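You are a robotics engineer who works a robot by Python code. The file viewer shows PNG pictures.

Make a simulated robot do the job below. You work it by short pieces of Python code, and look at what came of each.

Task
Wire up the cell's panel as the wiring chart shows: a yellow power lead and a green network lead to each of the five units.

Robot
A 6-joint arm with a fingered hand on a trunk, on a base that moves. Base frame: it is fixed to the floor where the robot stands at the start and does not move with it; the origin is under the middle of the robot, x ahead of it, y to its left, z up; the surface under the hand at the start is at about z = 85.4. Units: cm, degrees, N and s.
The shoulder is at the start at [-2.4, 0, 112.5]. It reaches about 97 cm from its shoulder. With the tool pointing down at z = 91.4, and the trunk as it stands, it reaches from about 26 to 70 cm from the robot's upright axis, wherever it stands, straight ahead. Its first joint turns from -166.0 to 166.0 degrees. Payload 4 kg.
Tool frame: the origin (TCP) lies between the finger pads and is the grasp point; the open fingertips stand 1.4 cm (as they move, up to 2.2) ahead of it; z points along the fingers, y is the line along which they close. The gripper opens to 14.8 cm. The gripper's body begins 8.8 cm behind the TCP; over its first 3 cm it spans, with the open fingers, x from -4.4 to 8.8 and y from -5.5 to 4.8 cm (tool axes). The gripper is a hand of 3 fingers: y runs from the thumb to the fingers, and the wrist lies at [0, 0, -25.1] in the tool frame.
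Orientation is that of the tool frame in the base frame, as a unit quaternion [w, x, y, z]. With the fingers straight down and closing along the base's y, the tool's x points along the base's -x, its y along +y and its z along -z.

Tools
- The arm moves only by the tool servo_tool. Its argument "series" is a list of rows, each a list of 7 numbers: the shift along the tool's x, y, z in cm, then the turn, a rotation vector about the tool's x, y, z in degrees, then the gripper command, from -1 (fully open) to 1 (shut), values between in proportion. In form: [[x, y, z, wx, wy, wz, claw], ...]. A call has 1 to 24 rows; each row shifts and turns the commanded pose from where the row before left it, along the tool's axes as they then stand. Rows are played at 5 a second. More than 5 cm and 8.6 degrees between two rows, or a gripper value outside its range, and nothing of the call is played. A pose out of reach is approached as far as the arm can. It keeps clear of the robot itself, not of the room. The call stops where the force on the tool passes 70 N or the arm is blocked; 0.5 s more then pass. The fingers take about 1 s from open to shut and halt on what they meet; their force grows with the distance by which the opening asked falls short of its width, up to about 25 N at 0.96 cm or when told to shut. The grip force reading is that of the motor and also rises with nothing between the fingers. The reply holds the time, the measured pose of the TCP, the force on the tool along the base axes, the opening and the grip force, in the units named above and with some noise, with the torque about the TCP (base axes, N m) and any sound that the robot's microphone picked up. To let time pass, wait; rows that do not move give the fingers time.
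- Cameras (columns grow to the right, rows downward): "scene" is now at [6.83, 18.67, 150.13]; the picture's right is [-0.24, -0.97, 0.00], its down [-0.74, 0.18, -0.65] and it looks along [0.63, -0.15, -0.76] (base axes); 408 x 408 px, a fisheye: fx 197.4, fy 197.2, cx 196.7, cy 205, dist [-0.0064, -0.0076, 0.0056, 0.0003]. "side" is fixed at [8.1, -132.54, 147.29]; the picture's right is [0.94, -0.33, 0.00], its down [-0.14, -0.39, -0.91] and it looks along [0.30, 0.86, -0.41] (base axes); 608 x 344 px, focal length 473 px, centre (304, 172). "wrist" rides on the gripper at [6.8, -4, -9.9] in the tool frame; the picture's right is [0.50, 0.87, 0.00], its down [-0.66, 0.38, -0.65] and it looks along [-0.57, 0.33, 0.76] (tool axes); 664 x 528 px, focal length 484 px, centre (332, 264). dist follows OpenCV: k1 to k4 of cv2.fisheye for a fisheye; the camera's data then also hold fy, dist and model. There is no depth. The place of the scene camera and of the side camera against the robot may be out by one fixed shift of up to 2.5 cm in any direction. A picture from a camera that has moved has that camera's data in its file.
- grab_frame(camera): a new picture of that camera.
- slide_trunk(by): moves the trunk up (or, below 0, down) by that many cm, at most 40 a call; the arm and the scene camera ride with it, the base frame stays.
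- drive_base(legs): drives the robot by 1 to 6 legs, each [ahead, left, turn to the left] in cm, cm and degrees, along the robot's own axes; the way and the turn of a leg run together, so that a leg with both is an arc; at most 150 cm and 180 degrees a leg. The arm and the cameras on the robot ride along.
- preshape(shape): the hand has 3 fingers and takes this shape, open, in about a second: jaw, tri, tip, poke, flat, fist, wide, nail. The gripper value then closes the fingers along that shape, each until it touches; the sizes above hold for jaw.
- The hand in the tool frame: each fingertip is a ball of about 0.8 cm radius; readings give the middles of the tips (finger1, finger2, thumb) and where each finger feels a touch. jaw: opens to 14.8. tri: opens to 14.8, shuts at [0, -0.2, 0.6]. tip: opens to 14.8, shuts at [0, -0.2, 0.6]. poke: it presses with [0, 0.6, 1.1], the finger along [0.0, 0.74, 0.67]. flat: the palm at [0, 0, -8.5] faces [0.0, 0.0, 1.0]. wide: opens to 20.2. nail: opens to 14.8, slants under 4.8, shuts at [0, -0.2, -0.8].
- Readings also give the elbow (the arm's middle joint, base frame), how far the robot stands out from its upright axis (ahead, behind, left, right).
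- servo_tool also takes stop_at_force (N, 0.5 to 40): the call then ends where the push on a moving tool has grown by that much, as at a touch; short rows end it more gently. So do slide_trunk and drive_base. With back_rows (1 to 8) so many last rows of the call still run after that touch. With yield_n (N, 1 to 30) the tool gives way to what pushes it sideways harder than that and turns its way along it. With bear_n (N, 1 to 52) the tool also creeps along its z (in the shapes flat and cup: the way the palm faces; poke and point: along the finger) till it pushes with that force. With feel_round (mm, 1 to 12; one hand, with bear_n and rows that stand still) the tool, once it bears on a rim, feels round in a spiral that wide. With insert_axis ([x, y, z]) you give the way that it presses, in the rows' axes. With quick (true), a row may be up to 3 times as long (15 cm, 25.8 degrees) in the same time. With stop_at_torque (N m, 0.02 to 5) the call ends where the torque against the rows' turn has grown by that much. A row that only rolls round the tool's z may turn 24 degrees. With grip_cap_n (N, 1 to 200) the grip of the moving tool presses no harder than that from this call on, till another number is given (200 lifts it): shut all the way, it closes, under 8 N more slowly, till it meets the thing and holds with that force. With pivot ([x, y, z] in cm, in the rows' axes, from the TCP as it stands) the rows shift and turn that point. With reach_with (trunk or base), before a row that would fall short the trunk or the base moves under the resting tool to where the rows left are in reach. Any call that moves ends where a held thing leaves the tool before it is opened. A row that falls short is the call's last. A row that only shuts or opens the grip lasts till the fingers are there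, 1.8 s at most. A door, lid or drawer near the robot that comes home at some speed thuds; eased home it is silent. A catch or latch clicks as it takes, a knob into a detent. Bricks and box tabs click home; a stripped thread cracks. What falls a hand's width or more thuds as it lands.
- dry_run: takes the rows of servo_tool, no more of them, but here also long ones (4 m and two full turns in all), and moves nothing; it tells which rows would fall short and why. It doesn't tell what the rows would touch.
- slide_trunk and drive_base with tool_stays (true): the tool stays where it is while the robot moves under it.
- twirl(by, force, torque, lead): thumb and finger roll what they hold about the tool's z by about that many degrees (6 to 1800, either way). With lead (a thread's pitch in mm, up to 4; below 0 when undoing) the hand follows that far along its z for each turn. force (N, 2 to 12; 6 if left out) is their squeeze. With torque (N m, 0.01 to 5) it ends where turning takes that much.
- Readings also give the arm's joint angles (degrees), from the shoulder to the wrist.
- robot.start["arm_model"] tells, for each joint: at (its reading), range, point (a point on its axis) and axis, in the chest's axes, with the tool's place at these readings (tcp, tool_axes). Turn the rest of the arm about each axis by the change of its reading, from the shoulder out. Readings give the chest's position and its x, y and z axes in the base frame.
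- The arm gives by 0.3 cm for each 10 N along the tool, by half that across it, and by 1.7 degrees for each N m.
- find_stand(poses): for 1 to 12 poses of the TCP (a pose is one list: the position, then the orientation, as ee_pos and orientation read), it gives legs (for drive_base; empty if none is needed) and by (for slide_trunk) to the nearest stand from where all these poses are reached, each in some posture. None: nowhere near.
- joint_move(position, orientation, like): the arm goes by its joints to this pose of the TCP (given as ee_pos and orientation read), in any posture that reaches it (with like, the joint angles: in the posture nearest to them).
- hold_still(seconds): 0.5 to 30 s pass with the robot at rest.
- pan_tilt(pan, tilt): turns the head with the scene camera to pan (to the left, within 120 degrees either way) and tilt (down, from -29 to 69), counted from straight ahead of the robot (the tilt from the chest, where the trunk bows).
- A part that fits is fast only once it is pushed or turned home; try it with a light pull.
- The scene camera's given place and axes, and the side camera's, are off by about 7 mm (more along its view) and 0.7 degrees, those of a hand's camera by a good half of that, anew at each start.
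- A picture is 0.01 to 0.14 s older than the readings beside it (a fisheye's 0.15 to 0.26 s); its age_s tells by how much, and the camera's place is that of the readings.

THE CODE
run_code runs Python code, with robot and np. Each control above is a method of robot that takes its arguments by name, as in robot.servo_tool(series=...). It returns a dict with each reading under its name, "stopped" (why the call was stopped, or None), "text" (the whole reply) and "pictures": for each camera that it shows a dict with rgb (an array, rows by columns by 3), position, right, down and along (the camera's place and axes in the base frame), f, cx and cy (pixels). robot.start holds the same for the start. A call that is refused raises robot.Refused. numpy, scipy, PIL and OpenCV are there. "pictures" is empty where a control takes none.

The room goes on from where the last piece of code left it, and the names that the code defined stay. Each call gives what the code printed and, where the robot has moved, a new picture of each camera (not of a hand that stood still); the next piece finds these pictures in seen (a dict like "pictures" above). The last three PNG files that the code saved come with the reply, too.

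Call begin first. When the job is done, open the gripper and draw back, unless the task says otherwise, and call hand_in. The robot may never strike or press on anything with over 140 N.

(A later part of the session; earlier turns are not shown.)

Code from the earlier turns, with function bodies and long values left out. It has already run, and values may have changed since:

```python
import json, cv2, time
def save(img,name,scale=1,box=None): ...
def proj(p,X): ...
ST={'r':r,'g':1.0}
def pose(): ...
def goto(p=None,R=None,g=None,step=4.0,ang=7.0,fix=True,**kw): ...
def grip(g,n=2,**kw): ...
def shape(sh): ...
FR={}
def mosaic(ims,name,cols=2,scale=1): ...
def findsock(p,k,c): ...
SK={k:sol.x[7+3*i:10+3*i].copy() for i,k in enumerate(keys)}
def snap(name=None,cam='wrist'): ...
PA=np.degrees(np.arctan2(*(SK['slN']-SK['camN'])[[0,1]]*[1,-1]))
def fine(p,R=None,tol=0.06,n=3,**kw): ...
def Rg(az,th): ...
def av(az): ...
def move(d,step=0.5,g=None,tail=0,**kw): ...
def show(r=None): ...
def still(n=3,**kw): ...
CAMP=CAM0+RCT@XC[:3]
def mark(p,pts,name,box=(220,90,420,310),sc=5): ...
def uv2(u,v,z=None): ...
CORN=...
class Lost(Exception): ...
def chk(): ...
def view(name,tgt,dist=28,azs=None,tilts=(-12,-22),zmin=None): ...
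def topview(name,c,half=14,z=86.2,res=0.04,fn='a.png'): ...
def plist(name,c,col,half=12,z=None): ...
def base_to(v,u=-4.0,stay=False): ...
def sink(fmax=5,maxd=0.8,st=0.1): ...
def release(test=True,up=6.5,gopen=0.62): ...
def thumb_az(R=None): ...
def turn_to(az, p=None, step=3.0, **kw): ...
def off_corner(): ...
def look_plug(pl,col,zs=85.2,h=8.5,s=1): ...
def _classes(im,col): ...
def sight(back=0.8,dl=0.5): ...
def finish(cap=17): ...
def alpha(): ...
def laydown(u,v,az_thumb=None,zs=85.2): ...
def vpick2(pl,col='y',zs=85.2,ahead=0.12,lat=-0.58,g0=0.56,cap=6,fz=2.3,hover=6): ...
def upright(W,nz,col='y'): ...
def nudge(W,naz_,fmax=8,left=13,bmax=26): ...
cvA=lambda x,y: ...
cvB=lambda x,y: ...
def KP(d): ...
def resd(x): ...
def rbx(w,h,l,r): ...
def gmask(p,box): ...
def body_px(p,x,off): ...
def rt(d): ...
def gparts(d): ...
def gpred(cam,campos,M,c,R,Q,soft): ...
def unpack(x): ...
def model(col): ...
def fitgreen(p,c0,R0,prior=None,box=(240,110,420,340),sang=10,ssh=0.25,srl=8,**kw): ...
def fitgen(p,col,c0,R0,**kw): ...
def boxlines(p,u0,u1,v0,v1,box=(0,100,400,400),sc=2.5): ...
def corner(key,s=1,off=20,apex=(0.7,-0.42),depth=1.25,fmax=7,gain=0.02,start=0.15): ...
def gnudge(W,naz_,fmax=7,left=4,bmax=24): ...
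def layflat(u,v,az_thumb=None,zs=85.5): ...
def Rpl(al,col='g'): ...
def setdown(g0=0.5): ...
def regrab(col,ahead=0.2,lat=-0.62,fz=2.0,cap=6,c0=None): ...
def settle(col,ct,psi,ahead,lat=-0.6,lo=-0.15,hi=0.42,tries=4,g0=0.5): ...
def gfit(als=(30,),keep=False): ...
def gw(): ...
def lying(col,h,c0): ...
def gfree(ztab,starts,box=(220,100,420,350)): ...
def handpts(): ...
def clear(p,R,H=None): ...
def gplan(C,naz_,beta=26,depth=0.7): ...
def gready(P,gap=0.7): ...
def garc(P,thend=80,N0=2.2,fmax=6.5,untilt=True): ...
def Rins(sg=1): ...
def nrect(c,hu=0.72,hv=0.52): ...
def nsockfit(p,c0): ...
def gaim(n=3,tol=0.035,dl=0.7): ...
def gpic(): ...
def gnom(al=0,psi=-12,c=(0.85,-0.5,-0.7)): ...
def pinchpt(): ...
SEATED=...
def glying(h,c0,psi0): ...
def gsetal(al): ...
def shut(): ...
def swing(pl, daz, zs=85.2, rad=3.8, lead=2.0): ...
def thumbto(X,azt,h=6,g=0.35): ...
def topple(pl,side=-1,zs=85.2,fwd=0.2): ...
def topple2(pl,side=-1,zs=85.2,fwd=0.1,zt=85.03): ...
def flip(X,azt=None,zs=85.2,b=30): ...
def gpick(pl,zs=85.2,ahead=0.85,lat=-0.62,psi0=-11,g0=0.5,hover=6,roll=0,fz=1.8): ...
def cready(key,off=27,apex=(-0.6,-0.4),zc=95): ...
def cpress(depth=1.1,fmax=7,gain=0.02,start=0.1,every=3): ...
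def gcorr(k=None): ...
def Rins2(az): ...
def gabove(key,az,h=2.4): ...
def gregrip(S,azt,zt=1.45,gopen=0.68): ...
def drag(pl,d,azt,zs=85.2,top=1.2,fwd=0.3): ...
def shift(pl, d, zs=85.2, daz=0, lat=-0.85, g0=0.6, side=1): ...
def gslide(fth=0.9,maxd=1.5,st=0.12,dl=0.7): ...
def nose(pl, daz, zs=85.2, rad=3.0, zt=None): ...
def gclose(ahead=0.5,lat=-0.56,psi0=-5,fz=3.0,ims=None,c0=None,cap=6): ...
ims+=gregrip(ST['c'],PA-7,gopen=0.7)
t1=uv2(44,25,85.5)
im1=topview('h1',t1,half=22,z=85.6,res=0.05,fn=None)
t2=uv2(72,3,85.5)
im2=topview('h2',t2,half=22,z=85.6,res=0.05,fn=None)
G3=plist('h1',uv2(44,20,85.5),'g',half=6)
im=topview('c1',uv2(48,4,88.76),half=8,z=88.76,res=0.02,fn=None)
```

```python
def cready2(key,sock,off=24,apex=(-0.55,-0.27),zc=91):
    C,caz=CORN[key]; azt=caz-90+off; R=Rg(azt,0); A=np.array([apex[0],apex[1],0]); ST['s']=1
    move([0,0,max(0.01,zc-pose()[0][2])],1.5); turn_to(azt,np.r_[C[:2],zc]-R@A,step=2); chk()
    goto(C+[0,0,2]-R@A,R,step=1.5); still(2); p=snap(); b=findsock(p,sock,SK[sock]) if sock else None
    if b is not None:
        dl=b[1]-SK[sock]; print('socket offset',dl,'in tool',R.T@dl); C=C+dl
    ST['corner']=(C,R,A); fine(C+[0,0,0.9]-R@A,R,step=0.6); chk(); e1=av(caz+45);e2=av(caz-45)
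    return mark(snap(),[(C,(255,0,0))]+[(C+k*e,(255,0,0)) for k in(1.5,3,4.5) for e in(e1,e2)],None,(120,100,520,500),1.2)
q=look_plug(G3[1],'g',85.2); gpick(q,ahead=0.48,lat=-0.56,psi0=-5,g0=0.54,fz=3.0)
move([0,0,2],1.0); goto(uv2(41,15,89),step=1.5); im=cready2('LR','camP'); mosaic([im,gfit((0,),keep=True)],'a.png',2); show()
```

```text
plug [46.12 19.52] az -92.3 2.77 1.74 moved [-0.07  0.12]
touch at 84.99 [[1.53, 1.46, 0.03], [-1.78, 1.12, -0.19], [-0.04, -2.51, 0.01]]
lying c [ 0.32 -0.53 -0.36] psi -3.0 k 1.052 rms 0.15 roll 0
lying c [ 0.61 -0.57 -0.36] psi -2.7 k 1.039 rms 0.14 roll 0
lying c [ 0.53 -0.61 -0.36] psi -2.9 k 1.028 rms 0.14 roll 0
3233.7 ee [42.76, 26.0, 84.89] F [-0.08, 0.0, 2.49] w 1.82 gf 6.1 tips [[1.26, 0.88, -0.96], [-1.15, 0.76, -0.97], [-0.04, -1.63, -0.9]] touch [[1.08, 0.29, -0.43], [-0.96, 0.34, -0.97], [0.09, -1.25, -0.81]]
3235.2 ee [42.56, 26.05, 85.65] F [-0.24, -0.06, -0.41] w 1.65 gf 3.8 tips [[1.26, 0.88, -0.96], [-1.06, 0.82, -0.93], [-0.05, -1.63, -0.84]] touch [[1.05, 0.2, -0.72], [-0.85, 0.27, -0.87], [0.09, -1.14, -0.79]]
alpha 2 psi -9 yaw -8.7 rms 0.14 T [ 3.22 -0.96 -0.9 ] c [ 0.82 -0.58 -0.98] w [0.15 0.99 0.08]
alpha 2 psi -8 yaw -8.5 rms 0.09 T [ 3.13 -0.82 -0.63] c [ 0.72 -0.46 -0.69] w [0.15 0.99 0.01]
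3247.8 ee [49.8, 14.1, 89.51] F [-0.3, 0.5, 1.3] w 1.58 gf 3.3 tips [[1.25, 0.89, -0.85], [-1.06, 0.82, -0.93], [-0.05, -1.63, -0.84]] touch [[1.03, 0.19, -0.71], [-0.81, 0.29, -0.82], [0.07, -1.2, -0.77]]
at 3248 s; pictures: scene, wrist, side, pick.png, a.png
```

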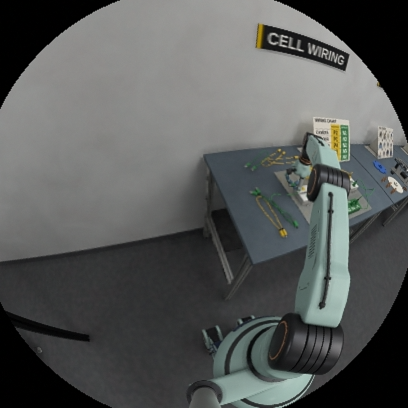

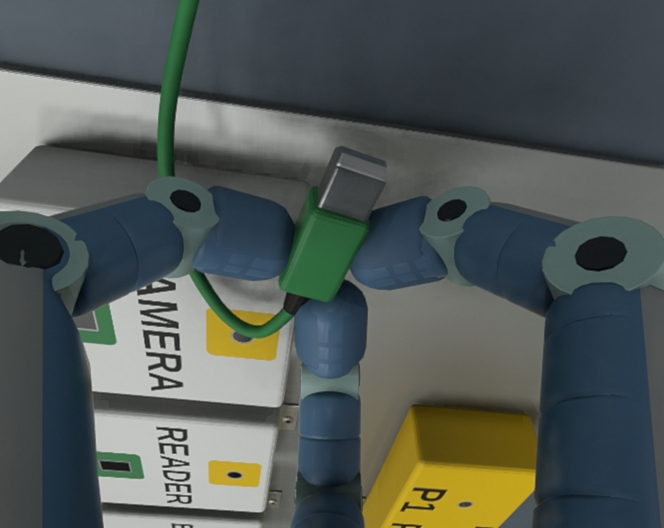

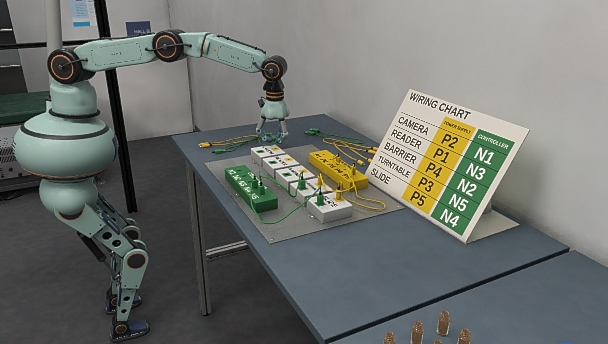

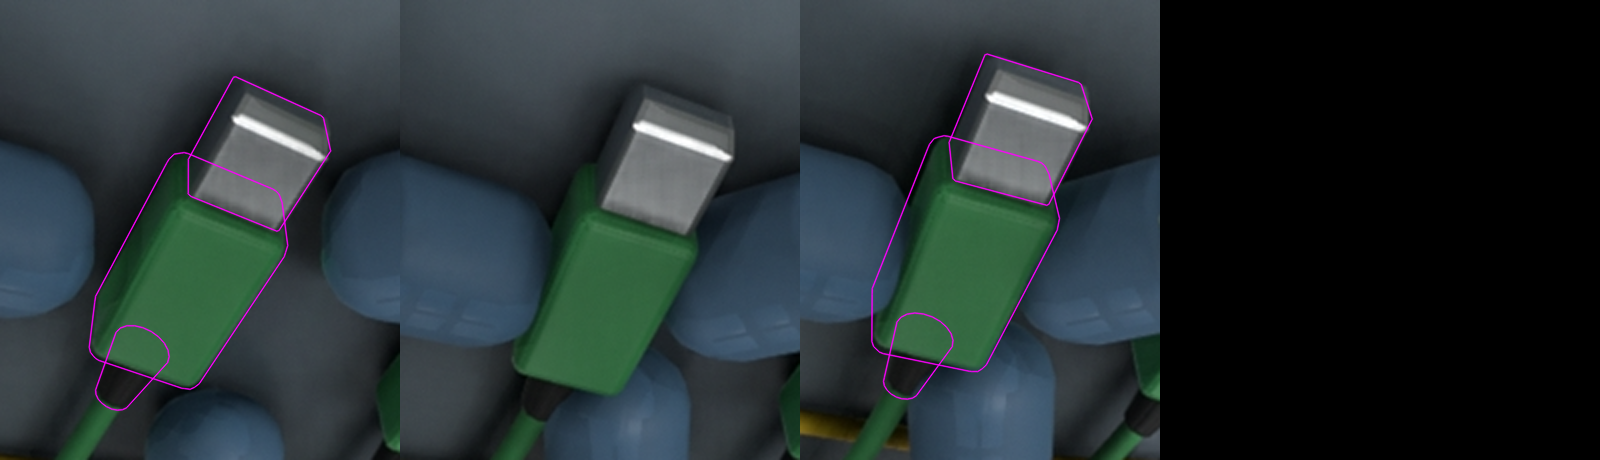

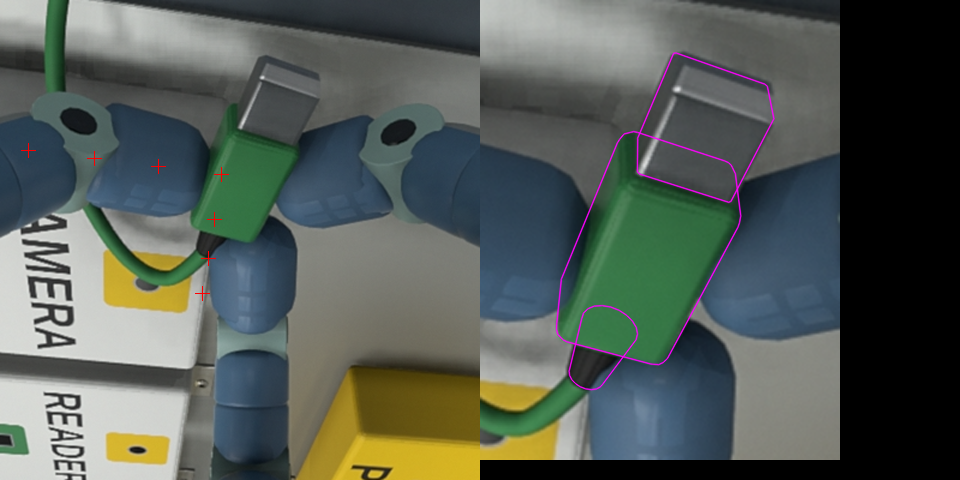

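```python
ims=cpress(0.95,gain=0.01,fmax=8); chk(); off_corner(); ims.append(gfit((30,))); mosaic(ims[-4:],'a.png',4); show()
```

```text
0.13:[ 0.1 -0.1  0.1] -0.06:[-0.4 -0.2  0.2] -0.10:[ 0.  -0.3 -1.4] -0.16:[ 0.1  0.1 -3.4] -0.26:[ 0.1  0.1 -5. ] -0.28:[-0.1 -0.1 -5. ] -0.68:[ 0.3 -0.1 -4.7] -0.90:[ 0.2 -0.1 -1.1] -0.93:[ 0.5  0.3 -1.9] -1.01:[ 1.5 -0.2 -0.5]
[-0.73 -0.32 -1.01]
3258.2 ee [49.92, 14.18, 87.75] F [0.17, 1.48, 0.48] w 1.49 gf 3.6 tips [[1.05, 0.74, -0.8], [-1.01, 0.64, -0.98], [-0.04, -1.74, -0.82]] touch [[1.05, 0.15, -0.65], [-0.64, 0.22, -1.01], [0.17, -1.13, -0.84]]
alpha 28 psi -15 yaw -16.0 rms 0.14 T [ 3.05 -1.08  0.4 ] c [ 0.98 -0.53 -0.76] w [ 0.27  0.96 -0.04]
3260.7 ee [50.11, 14.63, 92.27] F [0.18, 0.34, -0.12] w 1.43 gf 3.7 tips [[1.1, 0.9, -0.75], [-1.03, 0.57, -0.87], [-0.04, -1.74, -0.82]] touch [[0.99, 0.19, -0.61], [-0.67, 0.26, -1.1], [0.23, -1.09, -0.84]]
at 3261 s; pictures: scene, wrist, side, a.png
```

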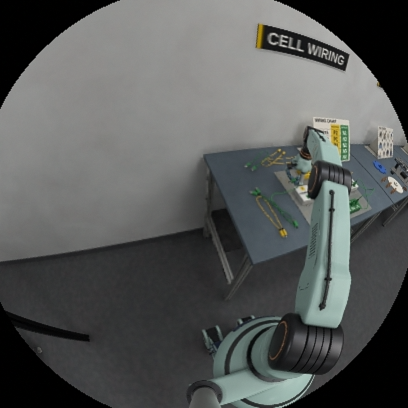

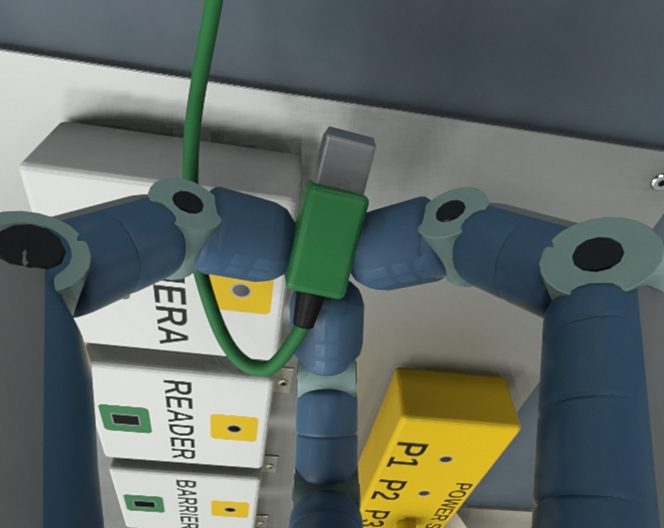

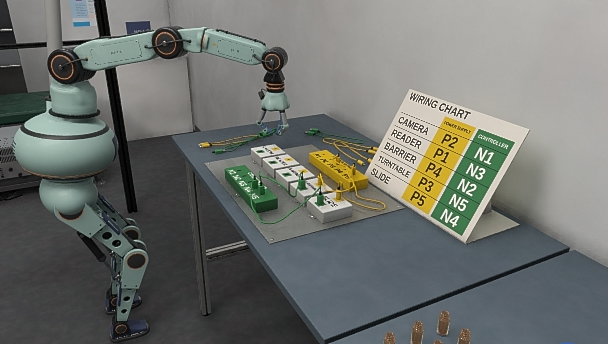

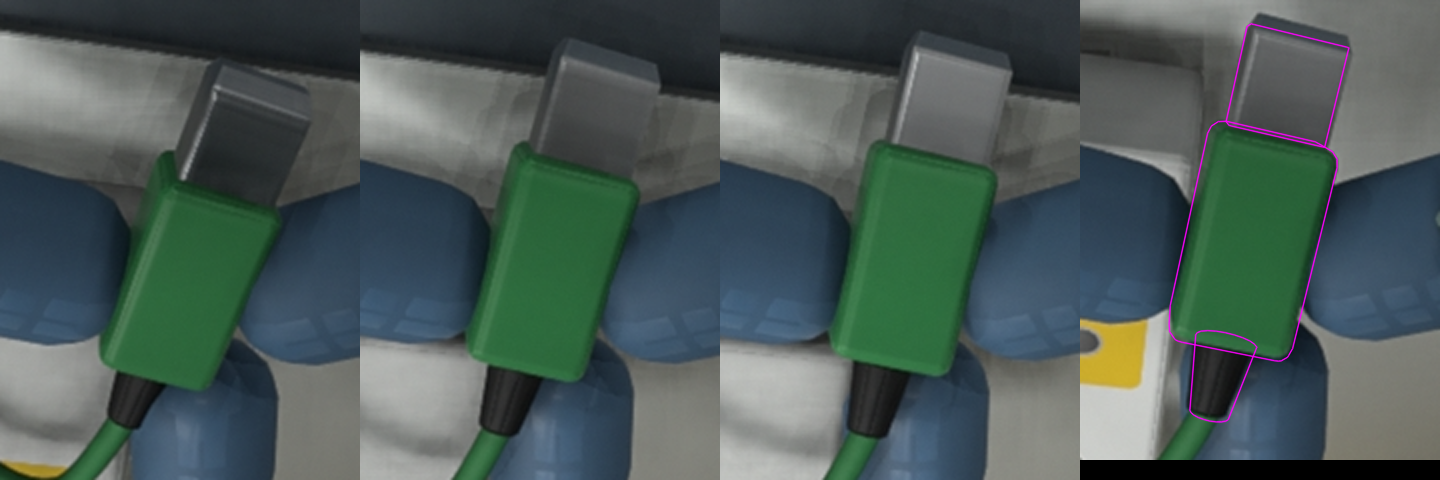

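```python
def wallpush(Cw,naz_,beta=18,depth=0.65,via=None):
    P=gplan(Cw,naz_,beta=beta,depth=depth); print('clear',P['cl'],'th0 %.0f'%P['th0'],'thumb %.0f'%P['azt'])
    if P['cl'][0]<0.3: raise Lost('clearance')
    F0=dict(ST['F']); T0=ST['T'].copy(); ims=[]
    try:
        if via is not None: goto(via,step=1.5)
        ims.append(gready(P)); ims.append(gfit((30,),keep=True)); F=ST['F']
        if F['rms']<0.25 and (np.degrees(np.arcsin(F['R'][2,2]))<19 or np.linalg.norm(F['tip']-F0['tip'])>0.55): raise Lost('plug moved')
        ims+=garc(P,fmax=4.5)
    finally: mosaic(ims or [snap()['rgb']],'a.png',5,0.95)
wallpush(uv2(43.2,6.85,88.76),PA-90,via=uv2(47,11,92.5))
```

```text
clear (np.float64(0.8867325733929052), 'cam2') th0 38 thumb -8
f0 [ 0.21 -0.04 -0.53] None
alpha 30 psi -16 yaw -17.6 rms 0.11 T [ 3.04 -1.08  0.48] c [ 1.02 -0.51 -0.75] w [ 0.3   0.95 -0.05]
contact after 0.80 [-0.6  0.7  0.3]
40:0.8,-0.5,0.3(0.05) 43:1.7,-0.6,0.4(-0.02) 44:1.2,-0.1,0.5(-0.01) 50:1.0,-0.2,0.5(0.13) 51:0.6,-0.2,0.4(0.31) 54:0.8,0.1,0.6(0.12) 60:1.1,0.2,0.8(-0.04) 64:0.8,-0.3,0.4(0.10) 67:1.1,0.1,0.5(-0.03) 67:1.0,-0.4,0.5(0.09) 69:1.0,0.4,-0.2(0.09) 77:1.1,0.4,0.6(-0.02) 80:1.1,-0.1,0.6(0.08)
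3290.5 ee [41.46, 13.88, 90.33] F [0.0, 1.04, 0.03] w 1.24 gf 5.2 tips [[1.16, 0.9, -0.85], [-0.82, 0.4, -1.09], [-0.06, -1.54, -0.81]] touch [[0.89, 0.32, -0.55], None, [0.29, -1.04, -0.64]]
14:1.1,-0.0,0.4 11:1.1,0.1,0.2 7:1.5,0.1,-0.0 4:0.7,-0.4,0.6 0:1.3,-0.0,0.7
3300.2 ee [41.32, 14.67, 92.72] F [0.12, -0.3, -0.06] w 1.17 gf 4.8 tips [[1.12, 0.74, -0.75], [-0.71, 0.47, -1.08], [-0.06, -1.54, -0.81]] touch [[0.86, 0.25, -0.7], None, [0.29, -1.15, -0.57]]
alpha 82 psi -18 yaw -22.8 rms 0.11 T [ 0.91 -0.43  2.23] c [ 0.58 -0.33 -0.18] w [ 0.39  0.92 -0.01]
at 3300 s; pictures: scene, wrist, side, a.png
```

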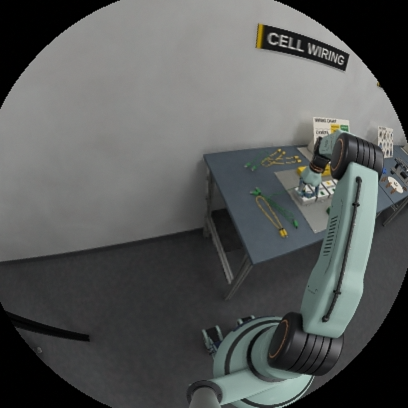

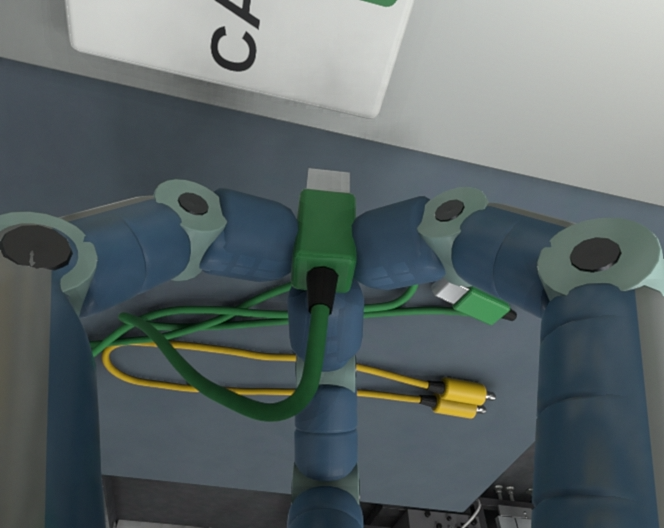

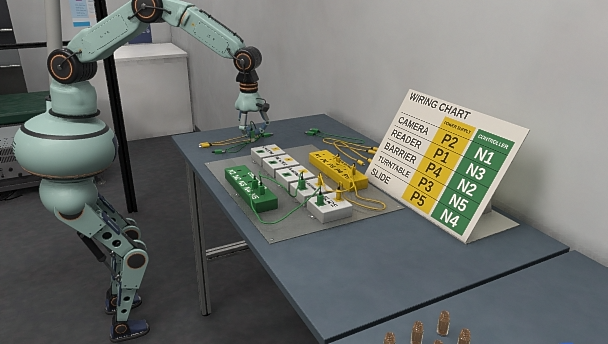

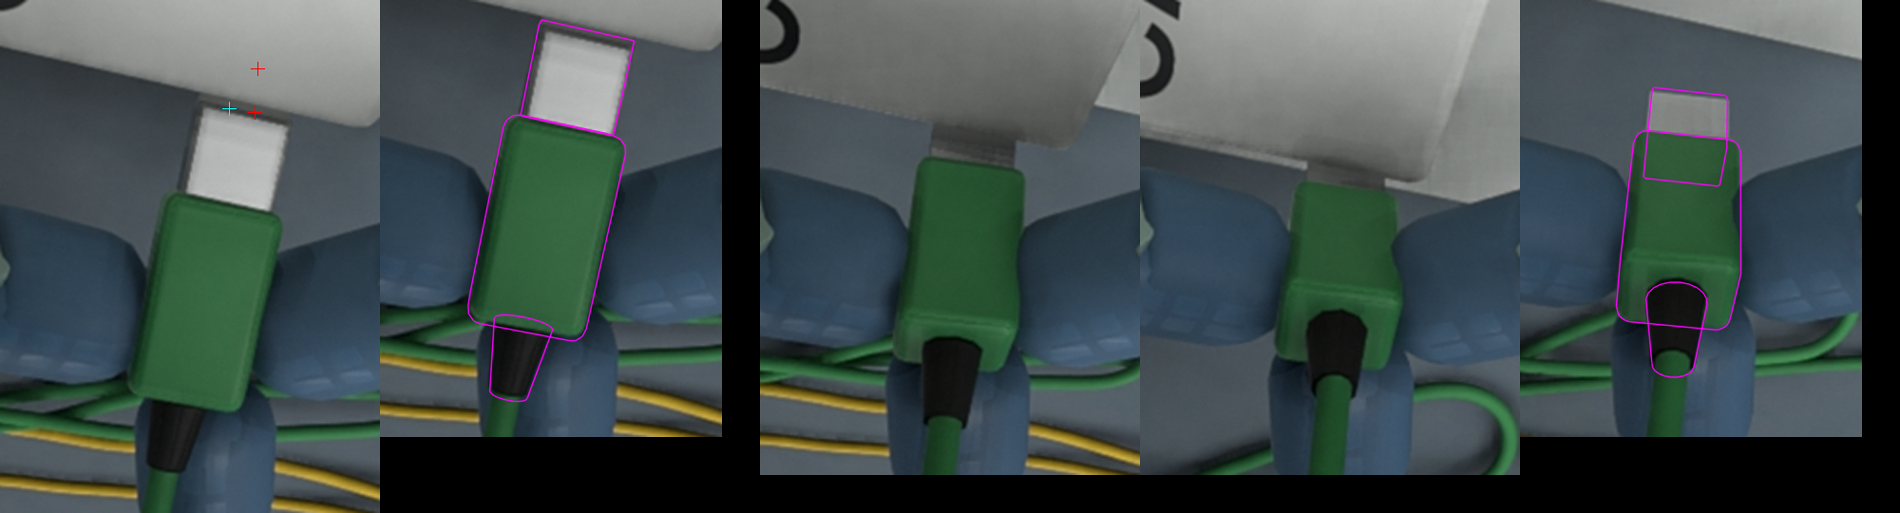

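```python
def gstart(key,az):
    ims=[]
    try:
        gcorr(); gabove(key,az); sight(back=0.65,dl=0.7); ims.append(gaim()); ims+=gslide()[1:]; sink(3.5,0.6); ims.append(gpic())
        chk(); grip(1.0,3,grip_cap_n=10); sink(7.0,0.6); ims.append(gpic())
    finally: mosaic(ims or [snap()['rgb']],'a.png',4)
def gend(key,azt,gopen=0.7):
    ims=gregrip(ST['c'],azt,gopen=gopen)
    try:
        h,im=finish(); print('snap',h); ims.append(im)
        if h: print('pull ok',release(gopen=0.66)); SEATED.append(key); move([0,0,7],1.0,stop_at_force=3,tail=1)
    finally: mosaic(ims,'b.png',4)
base_to(29,u=-4,stay=True); chk(); move([0,0,1.5],1.0); gstart('rdN',-12)
```

```text
base None [-3.94 29.38] 7.6 [41.41, 14.89, 92.77]
k 0.990 [ 0.98 -0.47  2.11]
thumb -15 tilt 8 (np.float64(0.47935138540986766), 'rd18')
socket off [0.   0.11 0.  ]
aim err [0.2  0.04] fit 0.12
aim err [0.1  0.05] fit 0.11
aim err [-0.09 -0.06] fit 0.12
aim err [0.04 0.06] fit 0.11
0.30 [-0.1 -0.3  0.1]; 0.24 [ 0.2 -0.5  0.7]
0.02 [0.4 0.  0.5]; 0.01 [-0.1 -0.1  0.6]; -0.04 [0.5 0.4 1.4]; -0.19 [-0.6  0.5  2.3]; -0.22 [-0.3 -0.1  2.4]; -0.33 [-0.2 -0.1  3.9]
3326.2 ee [44.14, -1.09, 90.66] F [-0.31, 0.05, 3.32] w 1.27 gf 5.1 tips [[1.12, 0.91, -0.9], [-0.71, 0.47, -1.08], [0.01, -1.6, -0.9]] touch [[0.92, 0.31, -0.47], None, [0.27, -1.05, -0.69]]
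-0.28 [ 1.2 -0.9  4.1]; -0.31 [ 0.4 -0.2  4.9]; -0.59 [-0.2  0.4  4.2]; -0.62 [-0.5  0.5  7.2]
3330.6 ee [44.17, -1.21, 90.37] F [-0.59, 0.68, 6.62] w 1.19 gf 10.1 tips [[1.12, 0.91, -0.9], [-0.6, 0.36, -1.11], [0.0, -1.54, -0.81]] touch [[0.85, 0.34, -0.36], [0.02, 0.15, -1.19], [0.26, -1.08, -0.5]]
at 3331 s; pictures: scene, wrist, side, a.png
```

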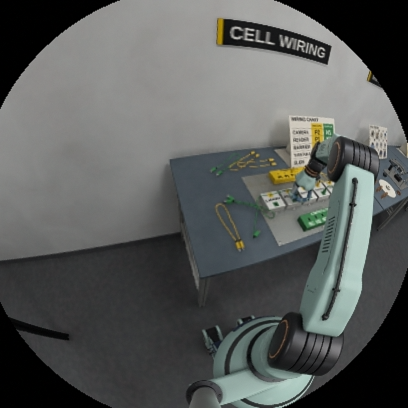

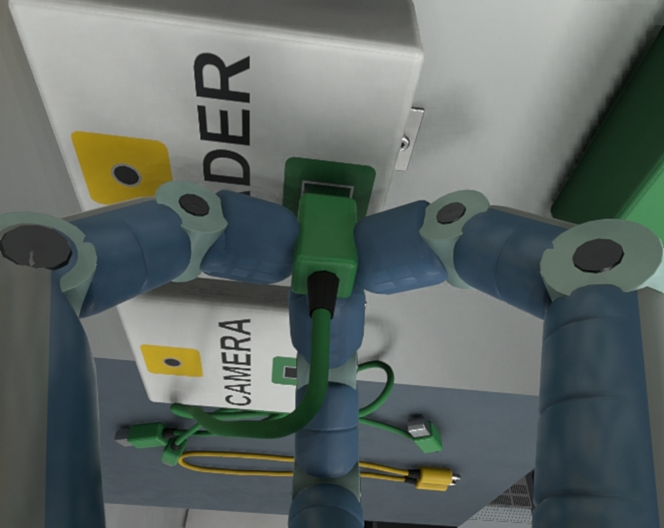

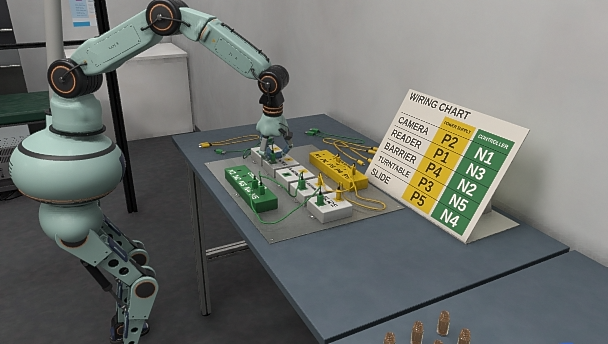

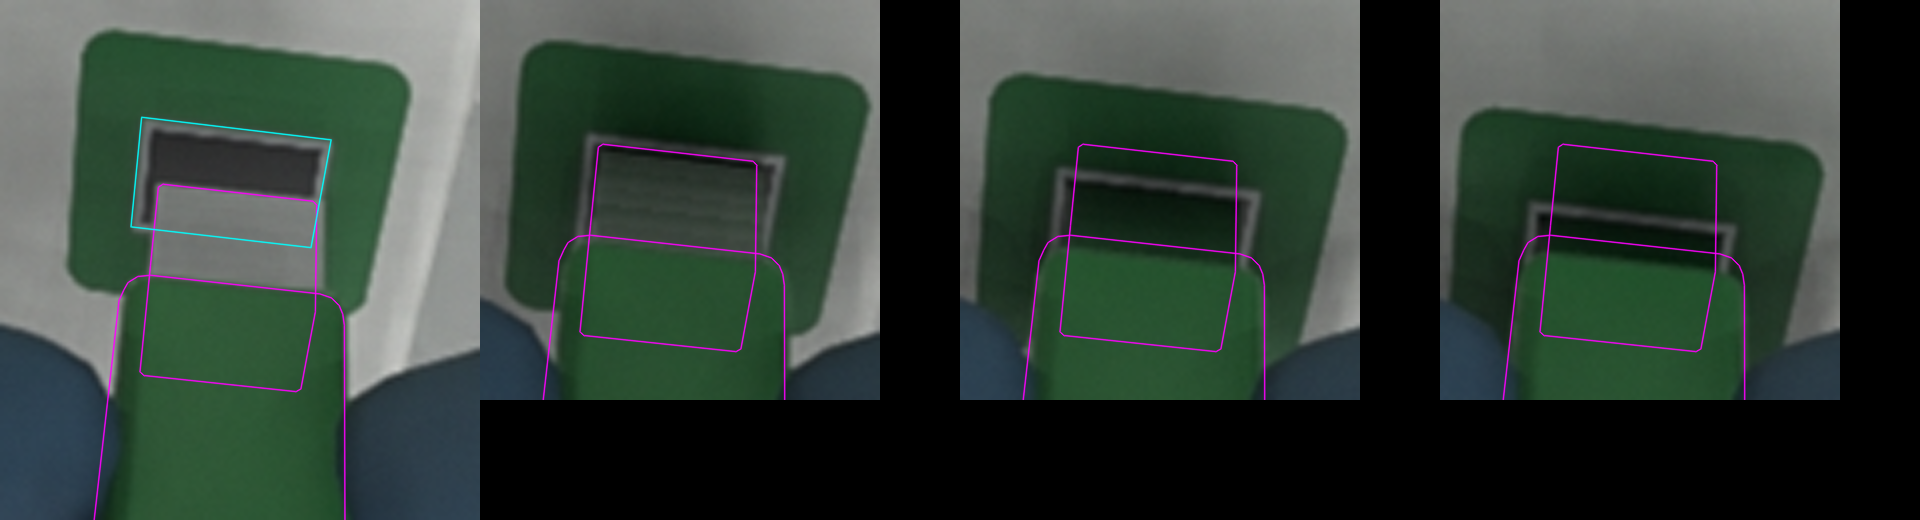

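```python
gend('rdN',PA); grip(-0.8,4); t1=uv2(44,18,85.5); p=view('h1',t1,dist=42); topview('h1',t1,half=22,z=85.7,res=0.045); Y=plist('h1',t1,'g',half=22)
```

```text
3338.2 ee [44.29, -1.75, 90.22] F [0.09, 0.43, 0.03] w 1.41 gf 4.1 tips [[1.27, 0.71, -0.84], [-1.22, 0.68, -0.86], [0.07, -1.42, -0.82]] touch [[0.62, 0.74, -0.9], [-0.62, 0.74, -0.72], [0.0, -0.74, -0.82]]
centre (array([0.03, 0.  ]), np.float64(1.4241600537567431))
1.28 [-0.7 -0.9  2.4] d0.1; 1.26 [ 0.1 -1.   4.6] d0.1; 1.25 [-0.3  0.4  4.5] d0.1; 1.24 [-0.1  1.4  6.7] d0.1; 1.16 [-0.2 -0.3  9.5] d0.1; 1.08 [-2.1 -0.  10.4] d0.1; 1.03 [-0.7 -0.6 11.3] d0.2; 0.70 [ 0.2 -1.  10.9] d0.2; 0.64 [ 0.2  1.3 10.1] d0.1['heard: snap']; 0.62 [-0.1  0.1 11.5] d0.1; 0.60 [-0.6  1.6 13.3] d0.1; 0.59 [-0.7  0.4 16. ] d0.1
3350.9 ee [44.18, -1.71, 89.35] F [-0.66, 0.43, 16.01] w 1.43 gf 17.1 tips [[1.32, 0.81, -0.9], [-1.19, 0.73, -0.91], [0.03, -1.44, -0.9]] touch [[0.72, 0.71, -0.37], [-0.52, 0.67, -0.23], [0.18, -0.82, -0.44]]
snap True
pull 0.77 [ 2.16 -0.02 -2.04]
3365.7 ee [44.11, -1.68, 96.19] F [0.03, -0.1, -0.17] w 2.55 gf 0.1 tips [[1.79, 1.08, -0.9], [-1.74, 0.99, -0.81], [-0.02, -2.17, -0.83]] touch None
pull ok True
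goto err 0.30528675044947295 0.22922682813407555
  plug [51.94 21.24] az 81.9 2.7 1.57
  plug [53.53 19.49] az 33.2 2.7 1.72
  plug [33.74 16.12] az -52.3 2.68 2.04
at 3374 s; pictures: scene, wrist, side, b.png, a.png
```

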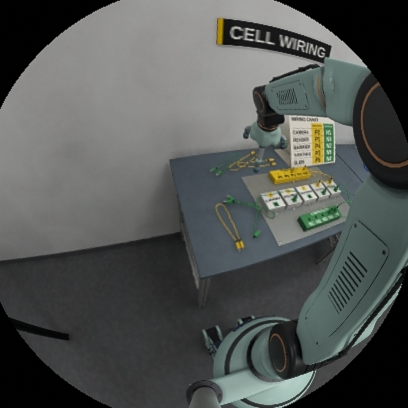

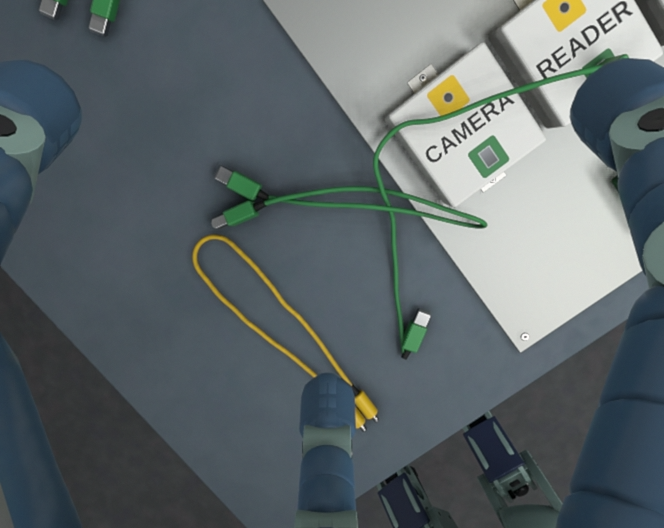

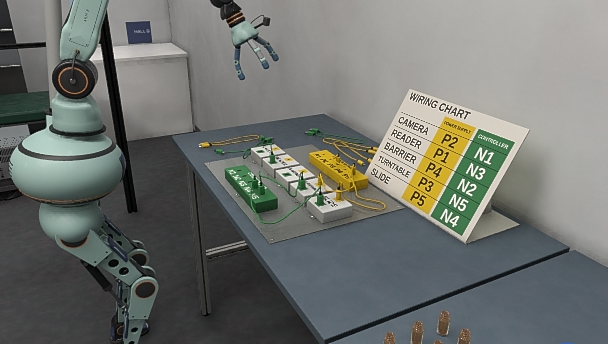

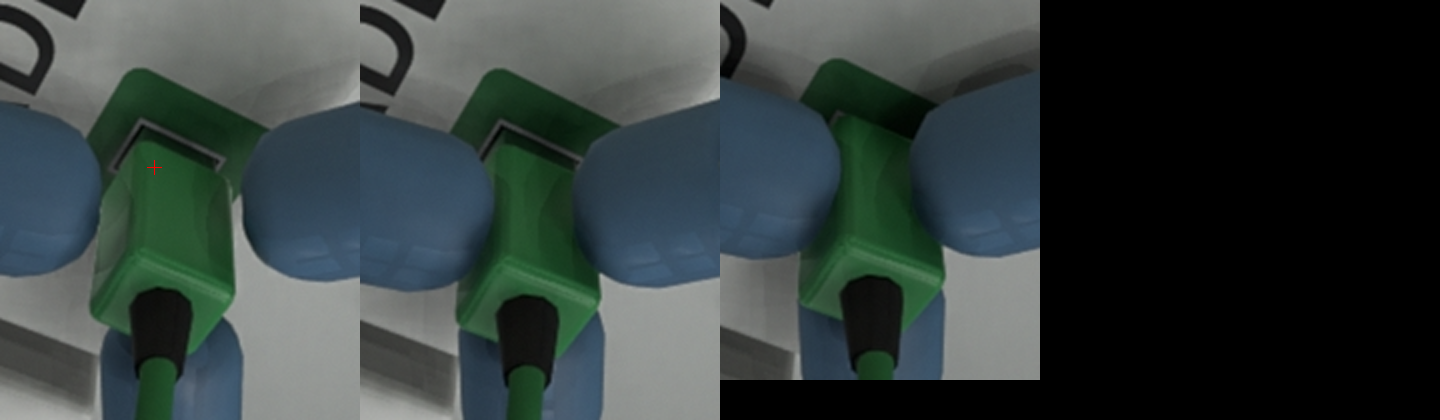

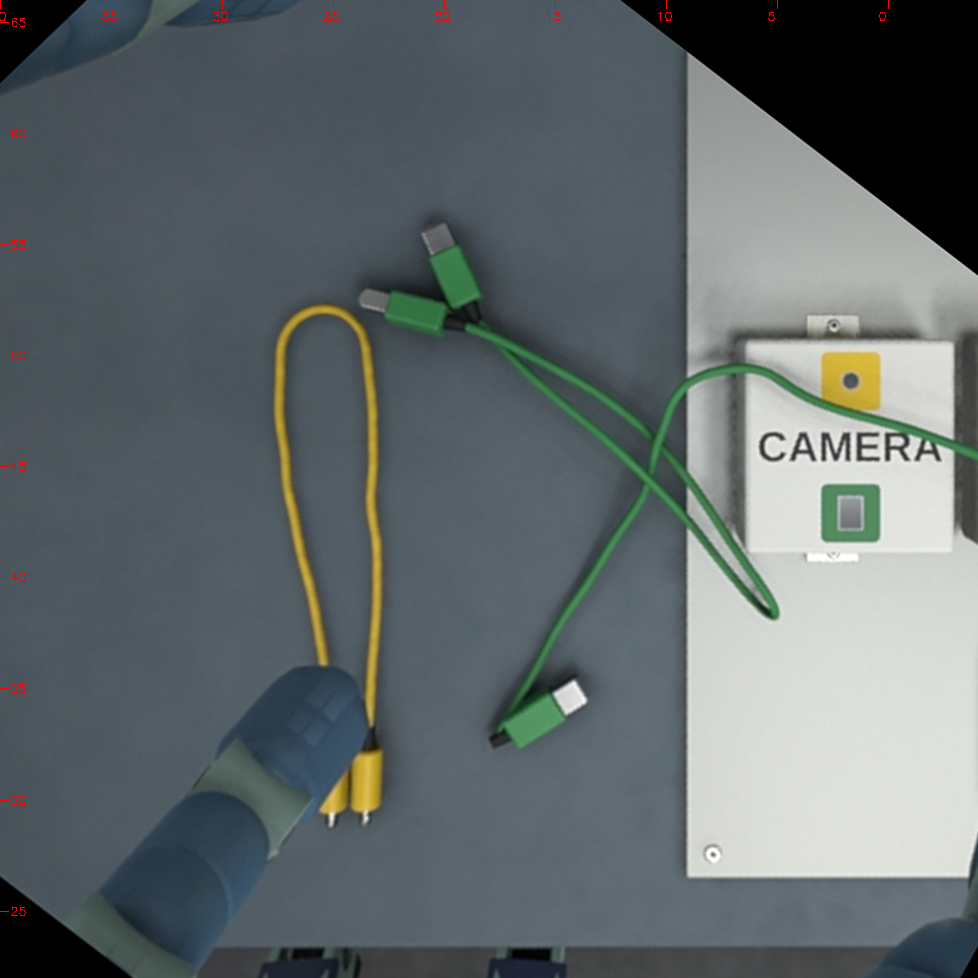

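```python
t=uv2(45,11,86); ims=[]
for azs in([150,180,210],[300,330,270]):
    p=view('x',t,dist=22,azs=azs,tilts=(-5,-12)); u=proj(p,t)[0].astype(int); ims.append(cv2.resize(p['rgb'][max(0,u[1]-150):u[1]+150,max(0,u[0]-200):u[0]+200],None,fx=2.2,fy=2.2,interpolation=cv2.INTER_CUBIC))
mosaic(ims,'a.png',2)
```

```text
Traceback (most recent call last):
  File "code275", line 3, in <module>
    p=view('x',t,dist=22,azs=azs,tilts=(-5,-12)); u=proj(p,t)[0].astype(int); ims.append(cv2.resize(p['rgb'][max(0,u[1]-150):u[1]+150,max(0,u[0]-200):u[0]+200],None,fx=2.2,fy=2.2,interpolation=cv2.INTER_CUBIC))
  File "code77", line 21, in view
    if best is None: raise Lost('no view')
                     ^^^^^^^^^^^^^^^^^^^^^
Lost: no view
at 3374 s; pictures: none, as the robot has not moved
```

```python
def look(t,azt,h=14):
    # hand upright, the camera's axis on t
    R=Rg(azt,0); d=R@np.array([-0.48,0.28,0.83]); cam=np.array(t)-d*(h+9.9)/0.83
    p=cam-R@CAMP; turn_to(azt,p); still(2); return snap('x')
def crop(p,t,w=200,h=150,s=2.2):
    u=proj(p,t)[0].astype(int); return cv2.resize(p['rgb'][max(0,u[1]-h):u[1]+h,max(0,u[0]-w):u[0]+w],None,fx=s,fy=s,interpolation=cv2.INTER_CUBIC)
t=uv2(45,11,86); goto(uv2(42,18,104),Rg(thumb_az(),0)); ims=[crop(look(t,a),t) for a in(120,210)]; mosaic(ims,'a.png',2)
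```

```text
goto err 0.31801946171187984 0.21286428015444372
at 3383 s; pictures: scene, wrist, side, a.png
```

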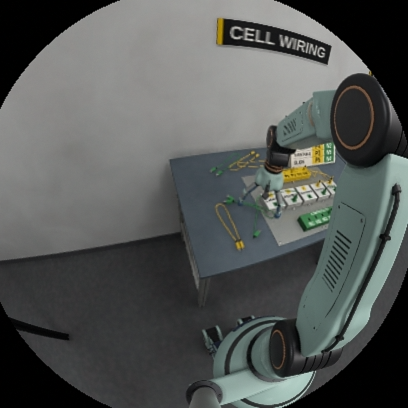

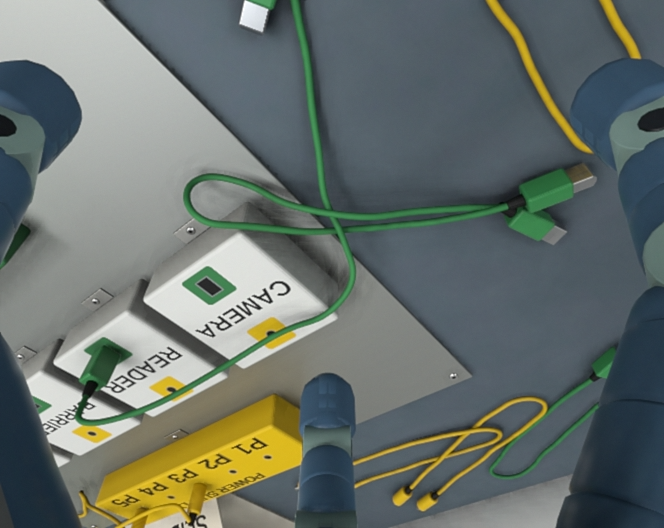

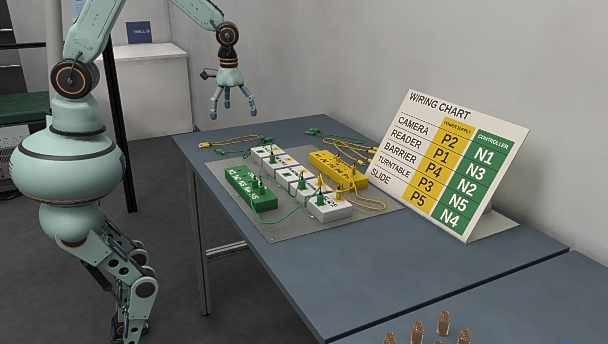

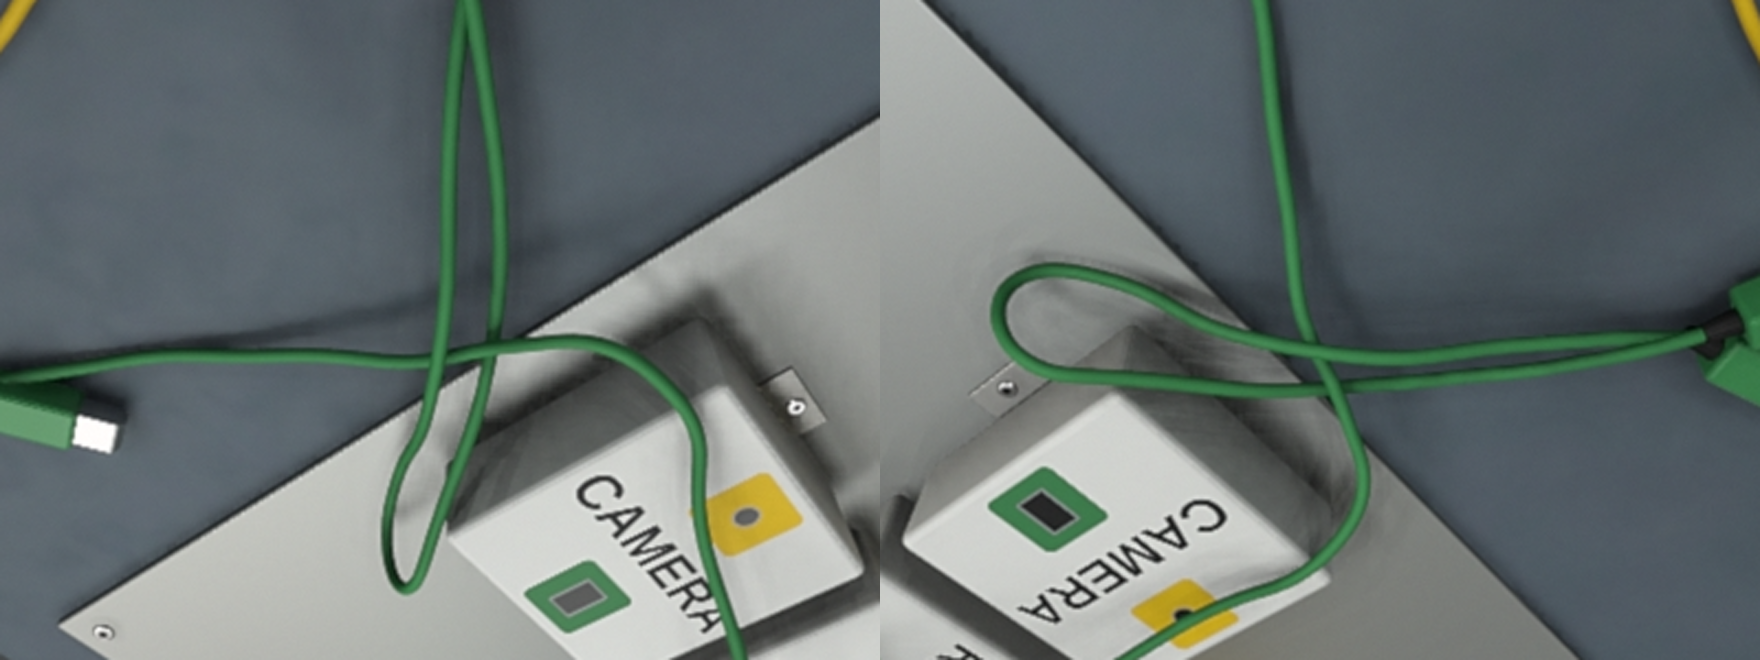

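```python
A=look_plug(Y[1],'g',85.2); save(crop(FR['lk'],A['c'],160,130,2.5),'b.png')
ims=shift(dict(c=np.array(A['c'])+av(A['az'])*0.45,az=A['az']),av(PA-48)*5.5,lat=-0.85,daz=12); shape('nail'); grip(-0.6,4)
t1=uv2(49,13,85.5); p=look(t1,150,h=18); FR['h1']=p; ims.append(topview('h1',t1,half=13,z=85.8,res=0.054,fn=None)); mosaic(ims,'a.png',4); Y=plist('h1',t1,'g',half=13)
```

```text
plug [53.38 19.46] az 36.4 2.68 1.74 moved [-0.15 -0.05]
3393.9 ee [51.09, 25.95, 93.36] F [-0.16, -0.18, 0.18] w 3.08 gf 0.2 tips [[1.95, 1.22, 0.6], [-1.99, 1.08, 0.51], [0.02, -2.31, 0.67]] touch None
STOPPED: stopped in row 6: the force on the tool changed by as much as was asked; the commanded pose now lies on the row's line, as far along as the tool got
touch False 0.3499999999999943 None
Traceback (most recent call last):
  File "code277", line 2, in <module>
    ims=shift(dict(c=np.array(A['c'])+av(A['az'])*0.45,az=A['az']),av(PA-48)*5.5,lat=-0.85,daz=12); shape('nail'); grip(-0.6,4)
  File "code240", line 7, in shift
    if not ok or abs(pose()[0][2]-p[2]+0.15)>0.45: mosaic(ims,'a.png',2); raise Lost('odd touch')
                                                                          ^^^^^^^^^^^^^^^^^^^^^^^
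Lost: odd touch
at 3409 s; pictures: scene, wrist, side, b.png, a.png
```

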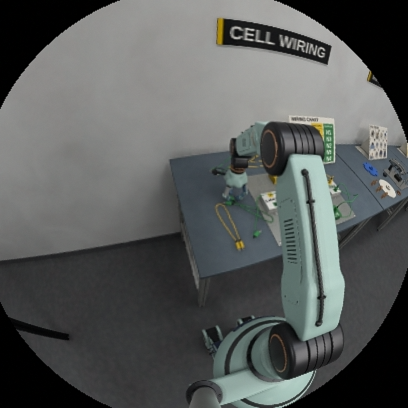

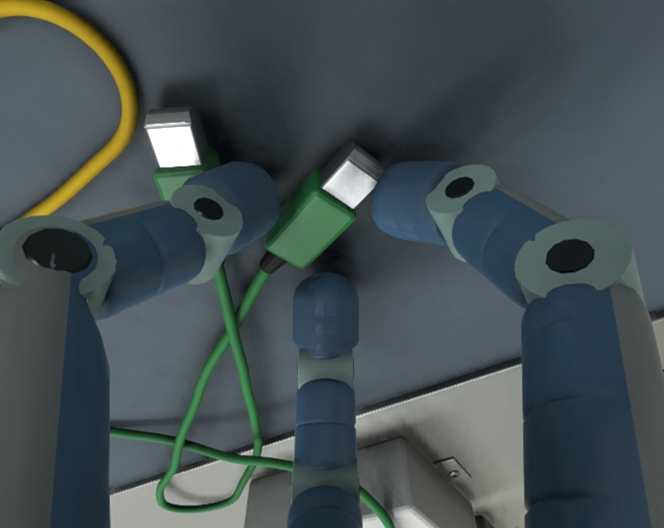

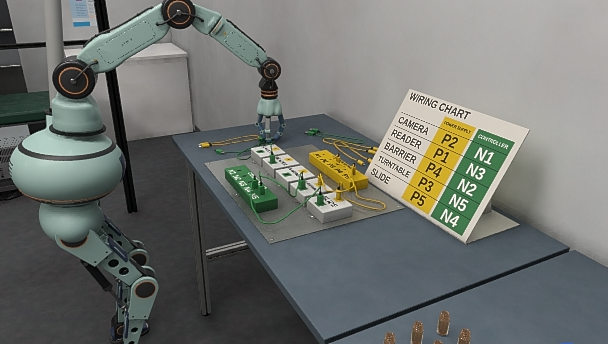

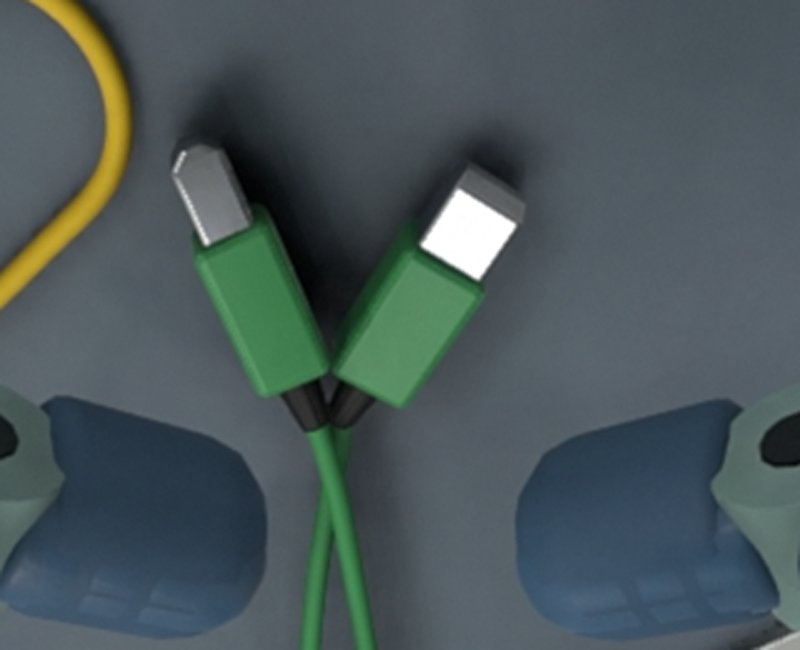

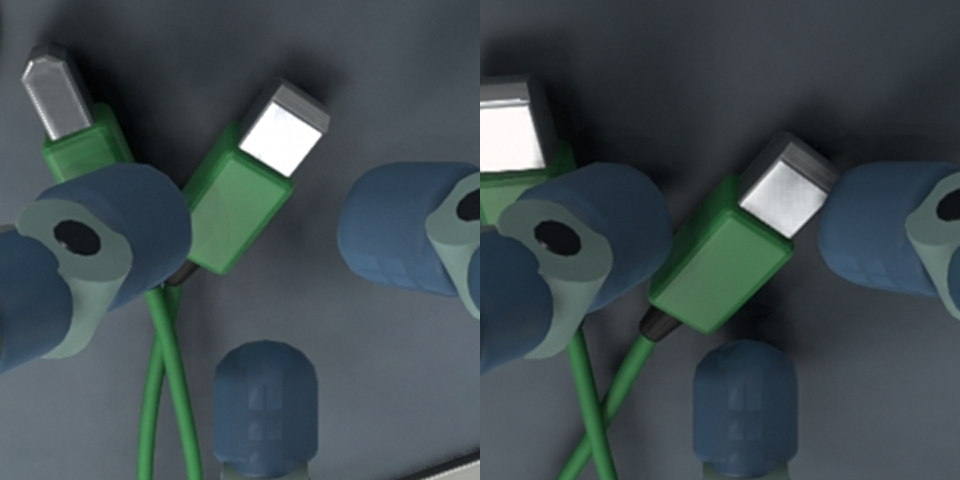

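```python
move([0,0,7],1.0,tail=2); grip(0.0,4); t1=uv2(52,19,85.8); p=look(t1,126,h=10); FR['h1']=p; topview('h1',t1,half=9,z=85.8,res=0.025); Y=plist('h1',t1,'g',half=8)
```

```text
plug [53.65 19.35] az 32.8 2.67 1.89
  plug [51.39 21.4 ] az 70.7 2.67 1.6
at 3413 s; pictures: scene, wrist, side, a.png
```

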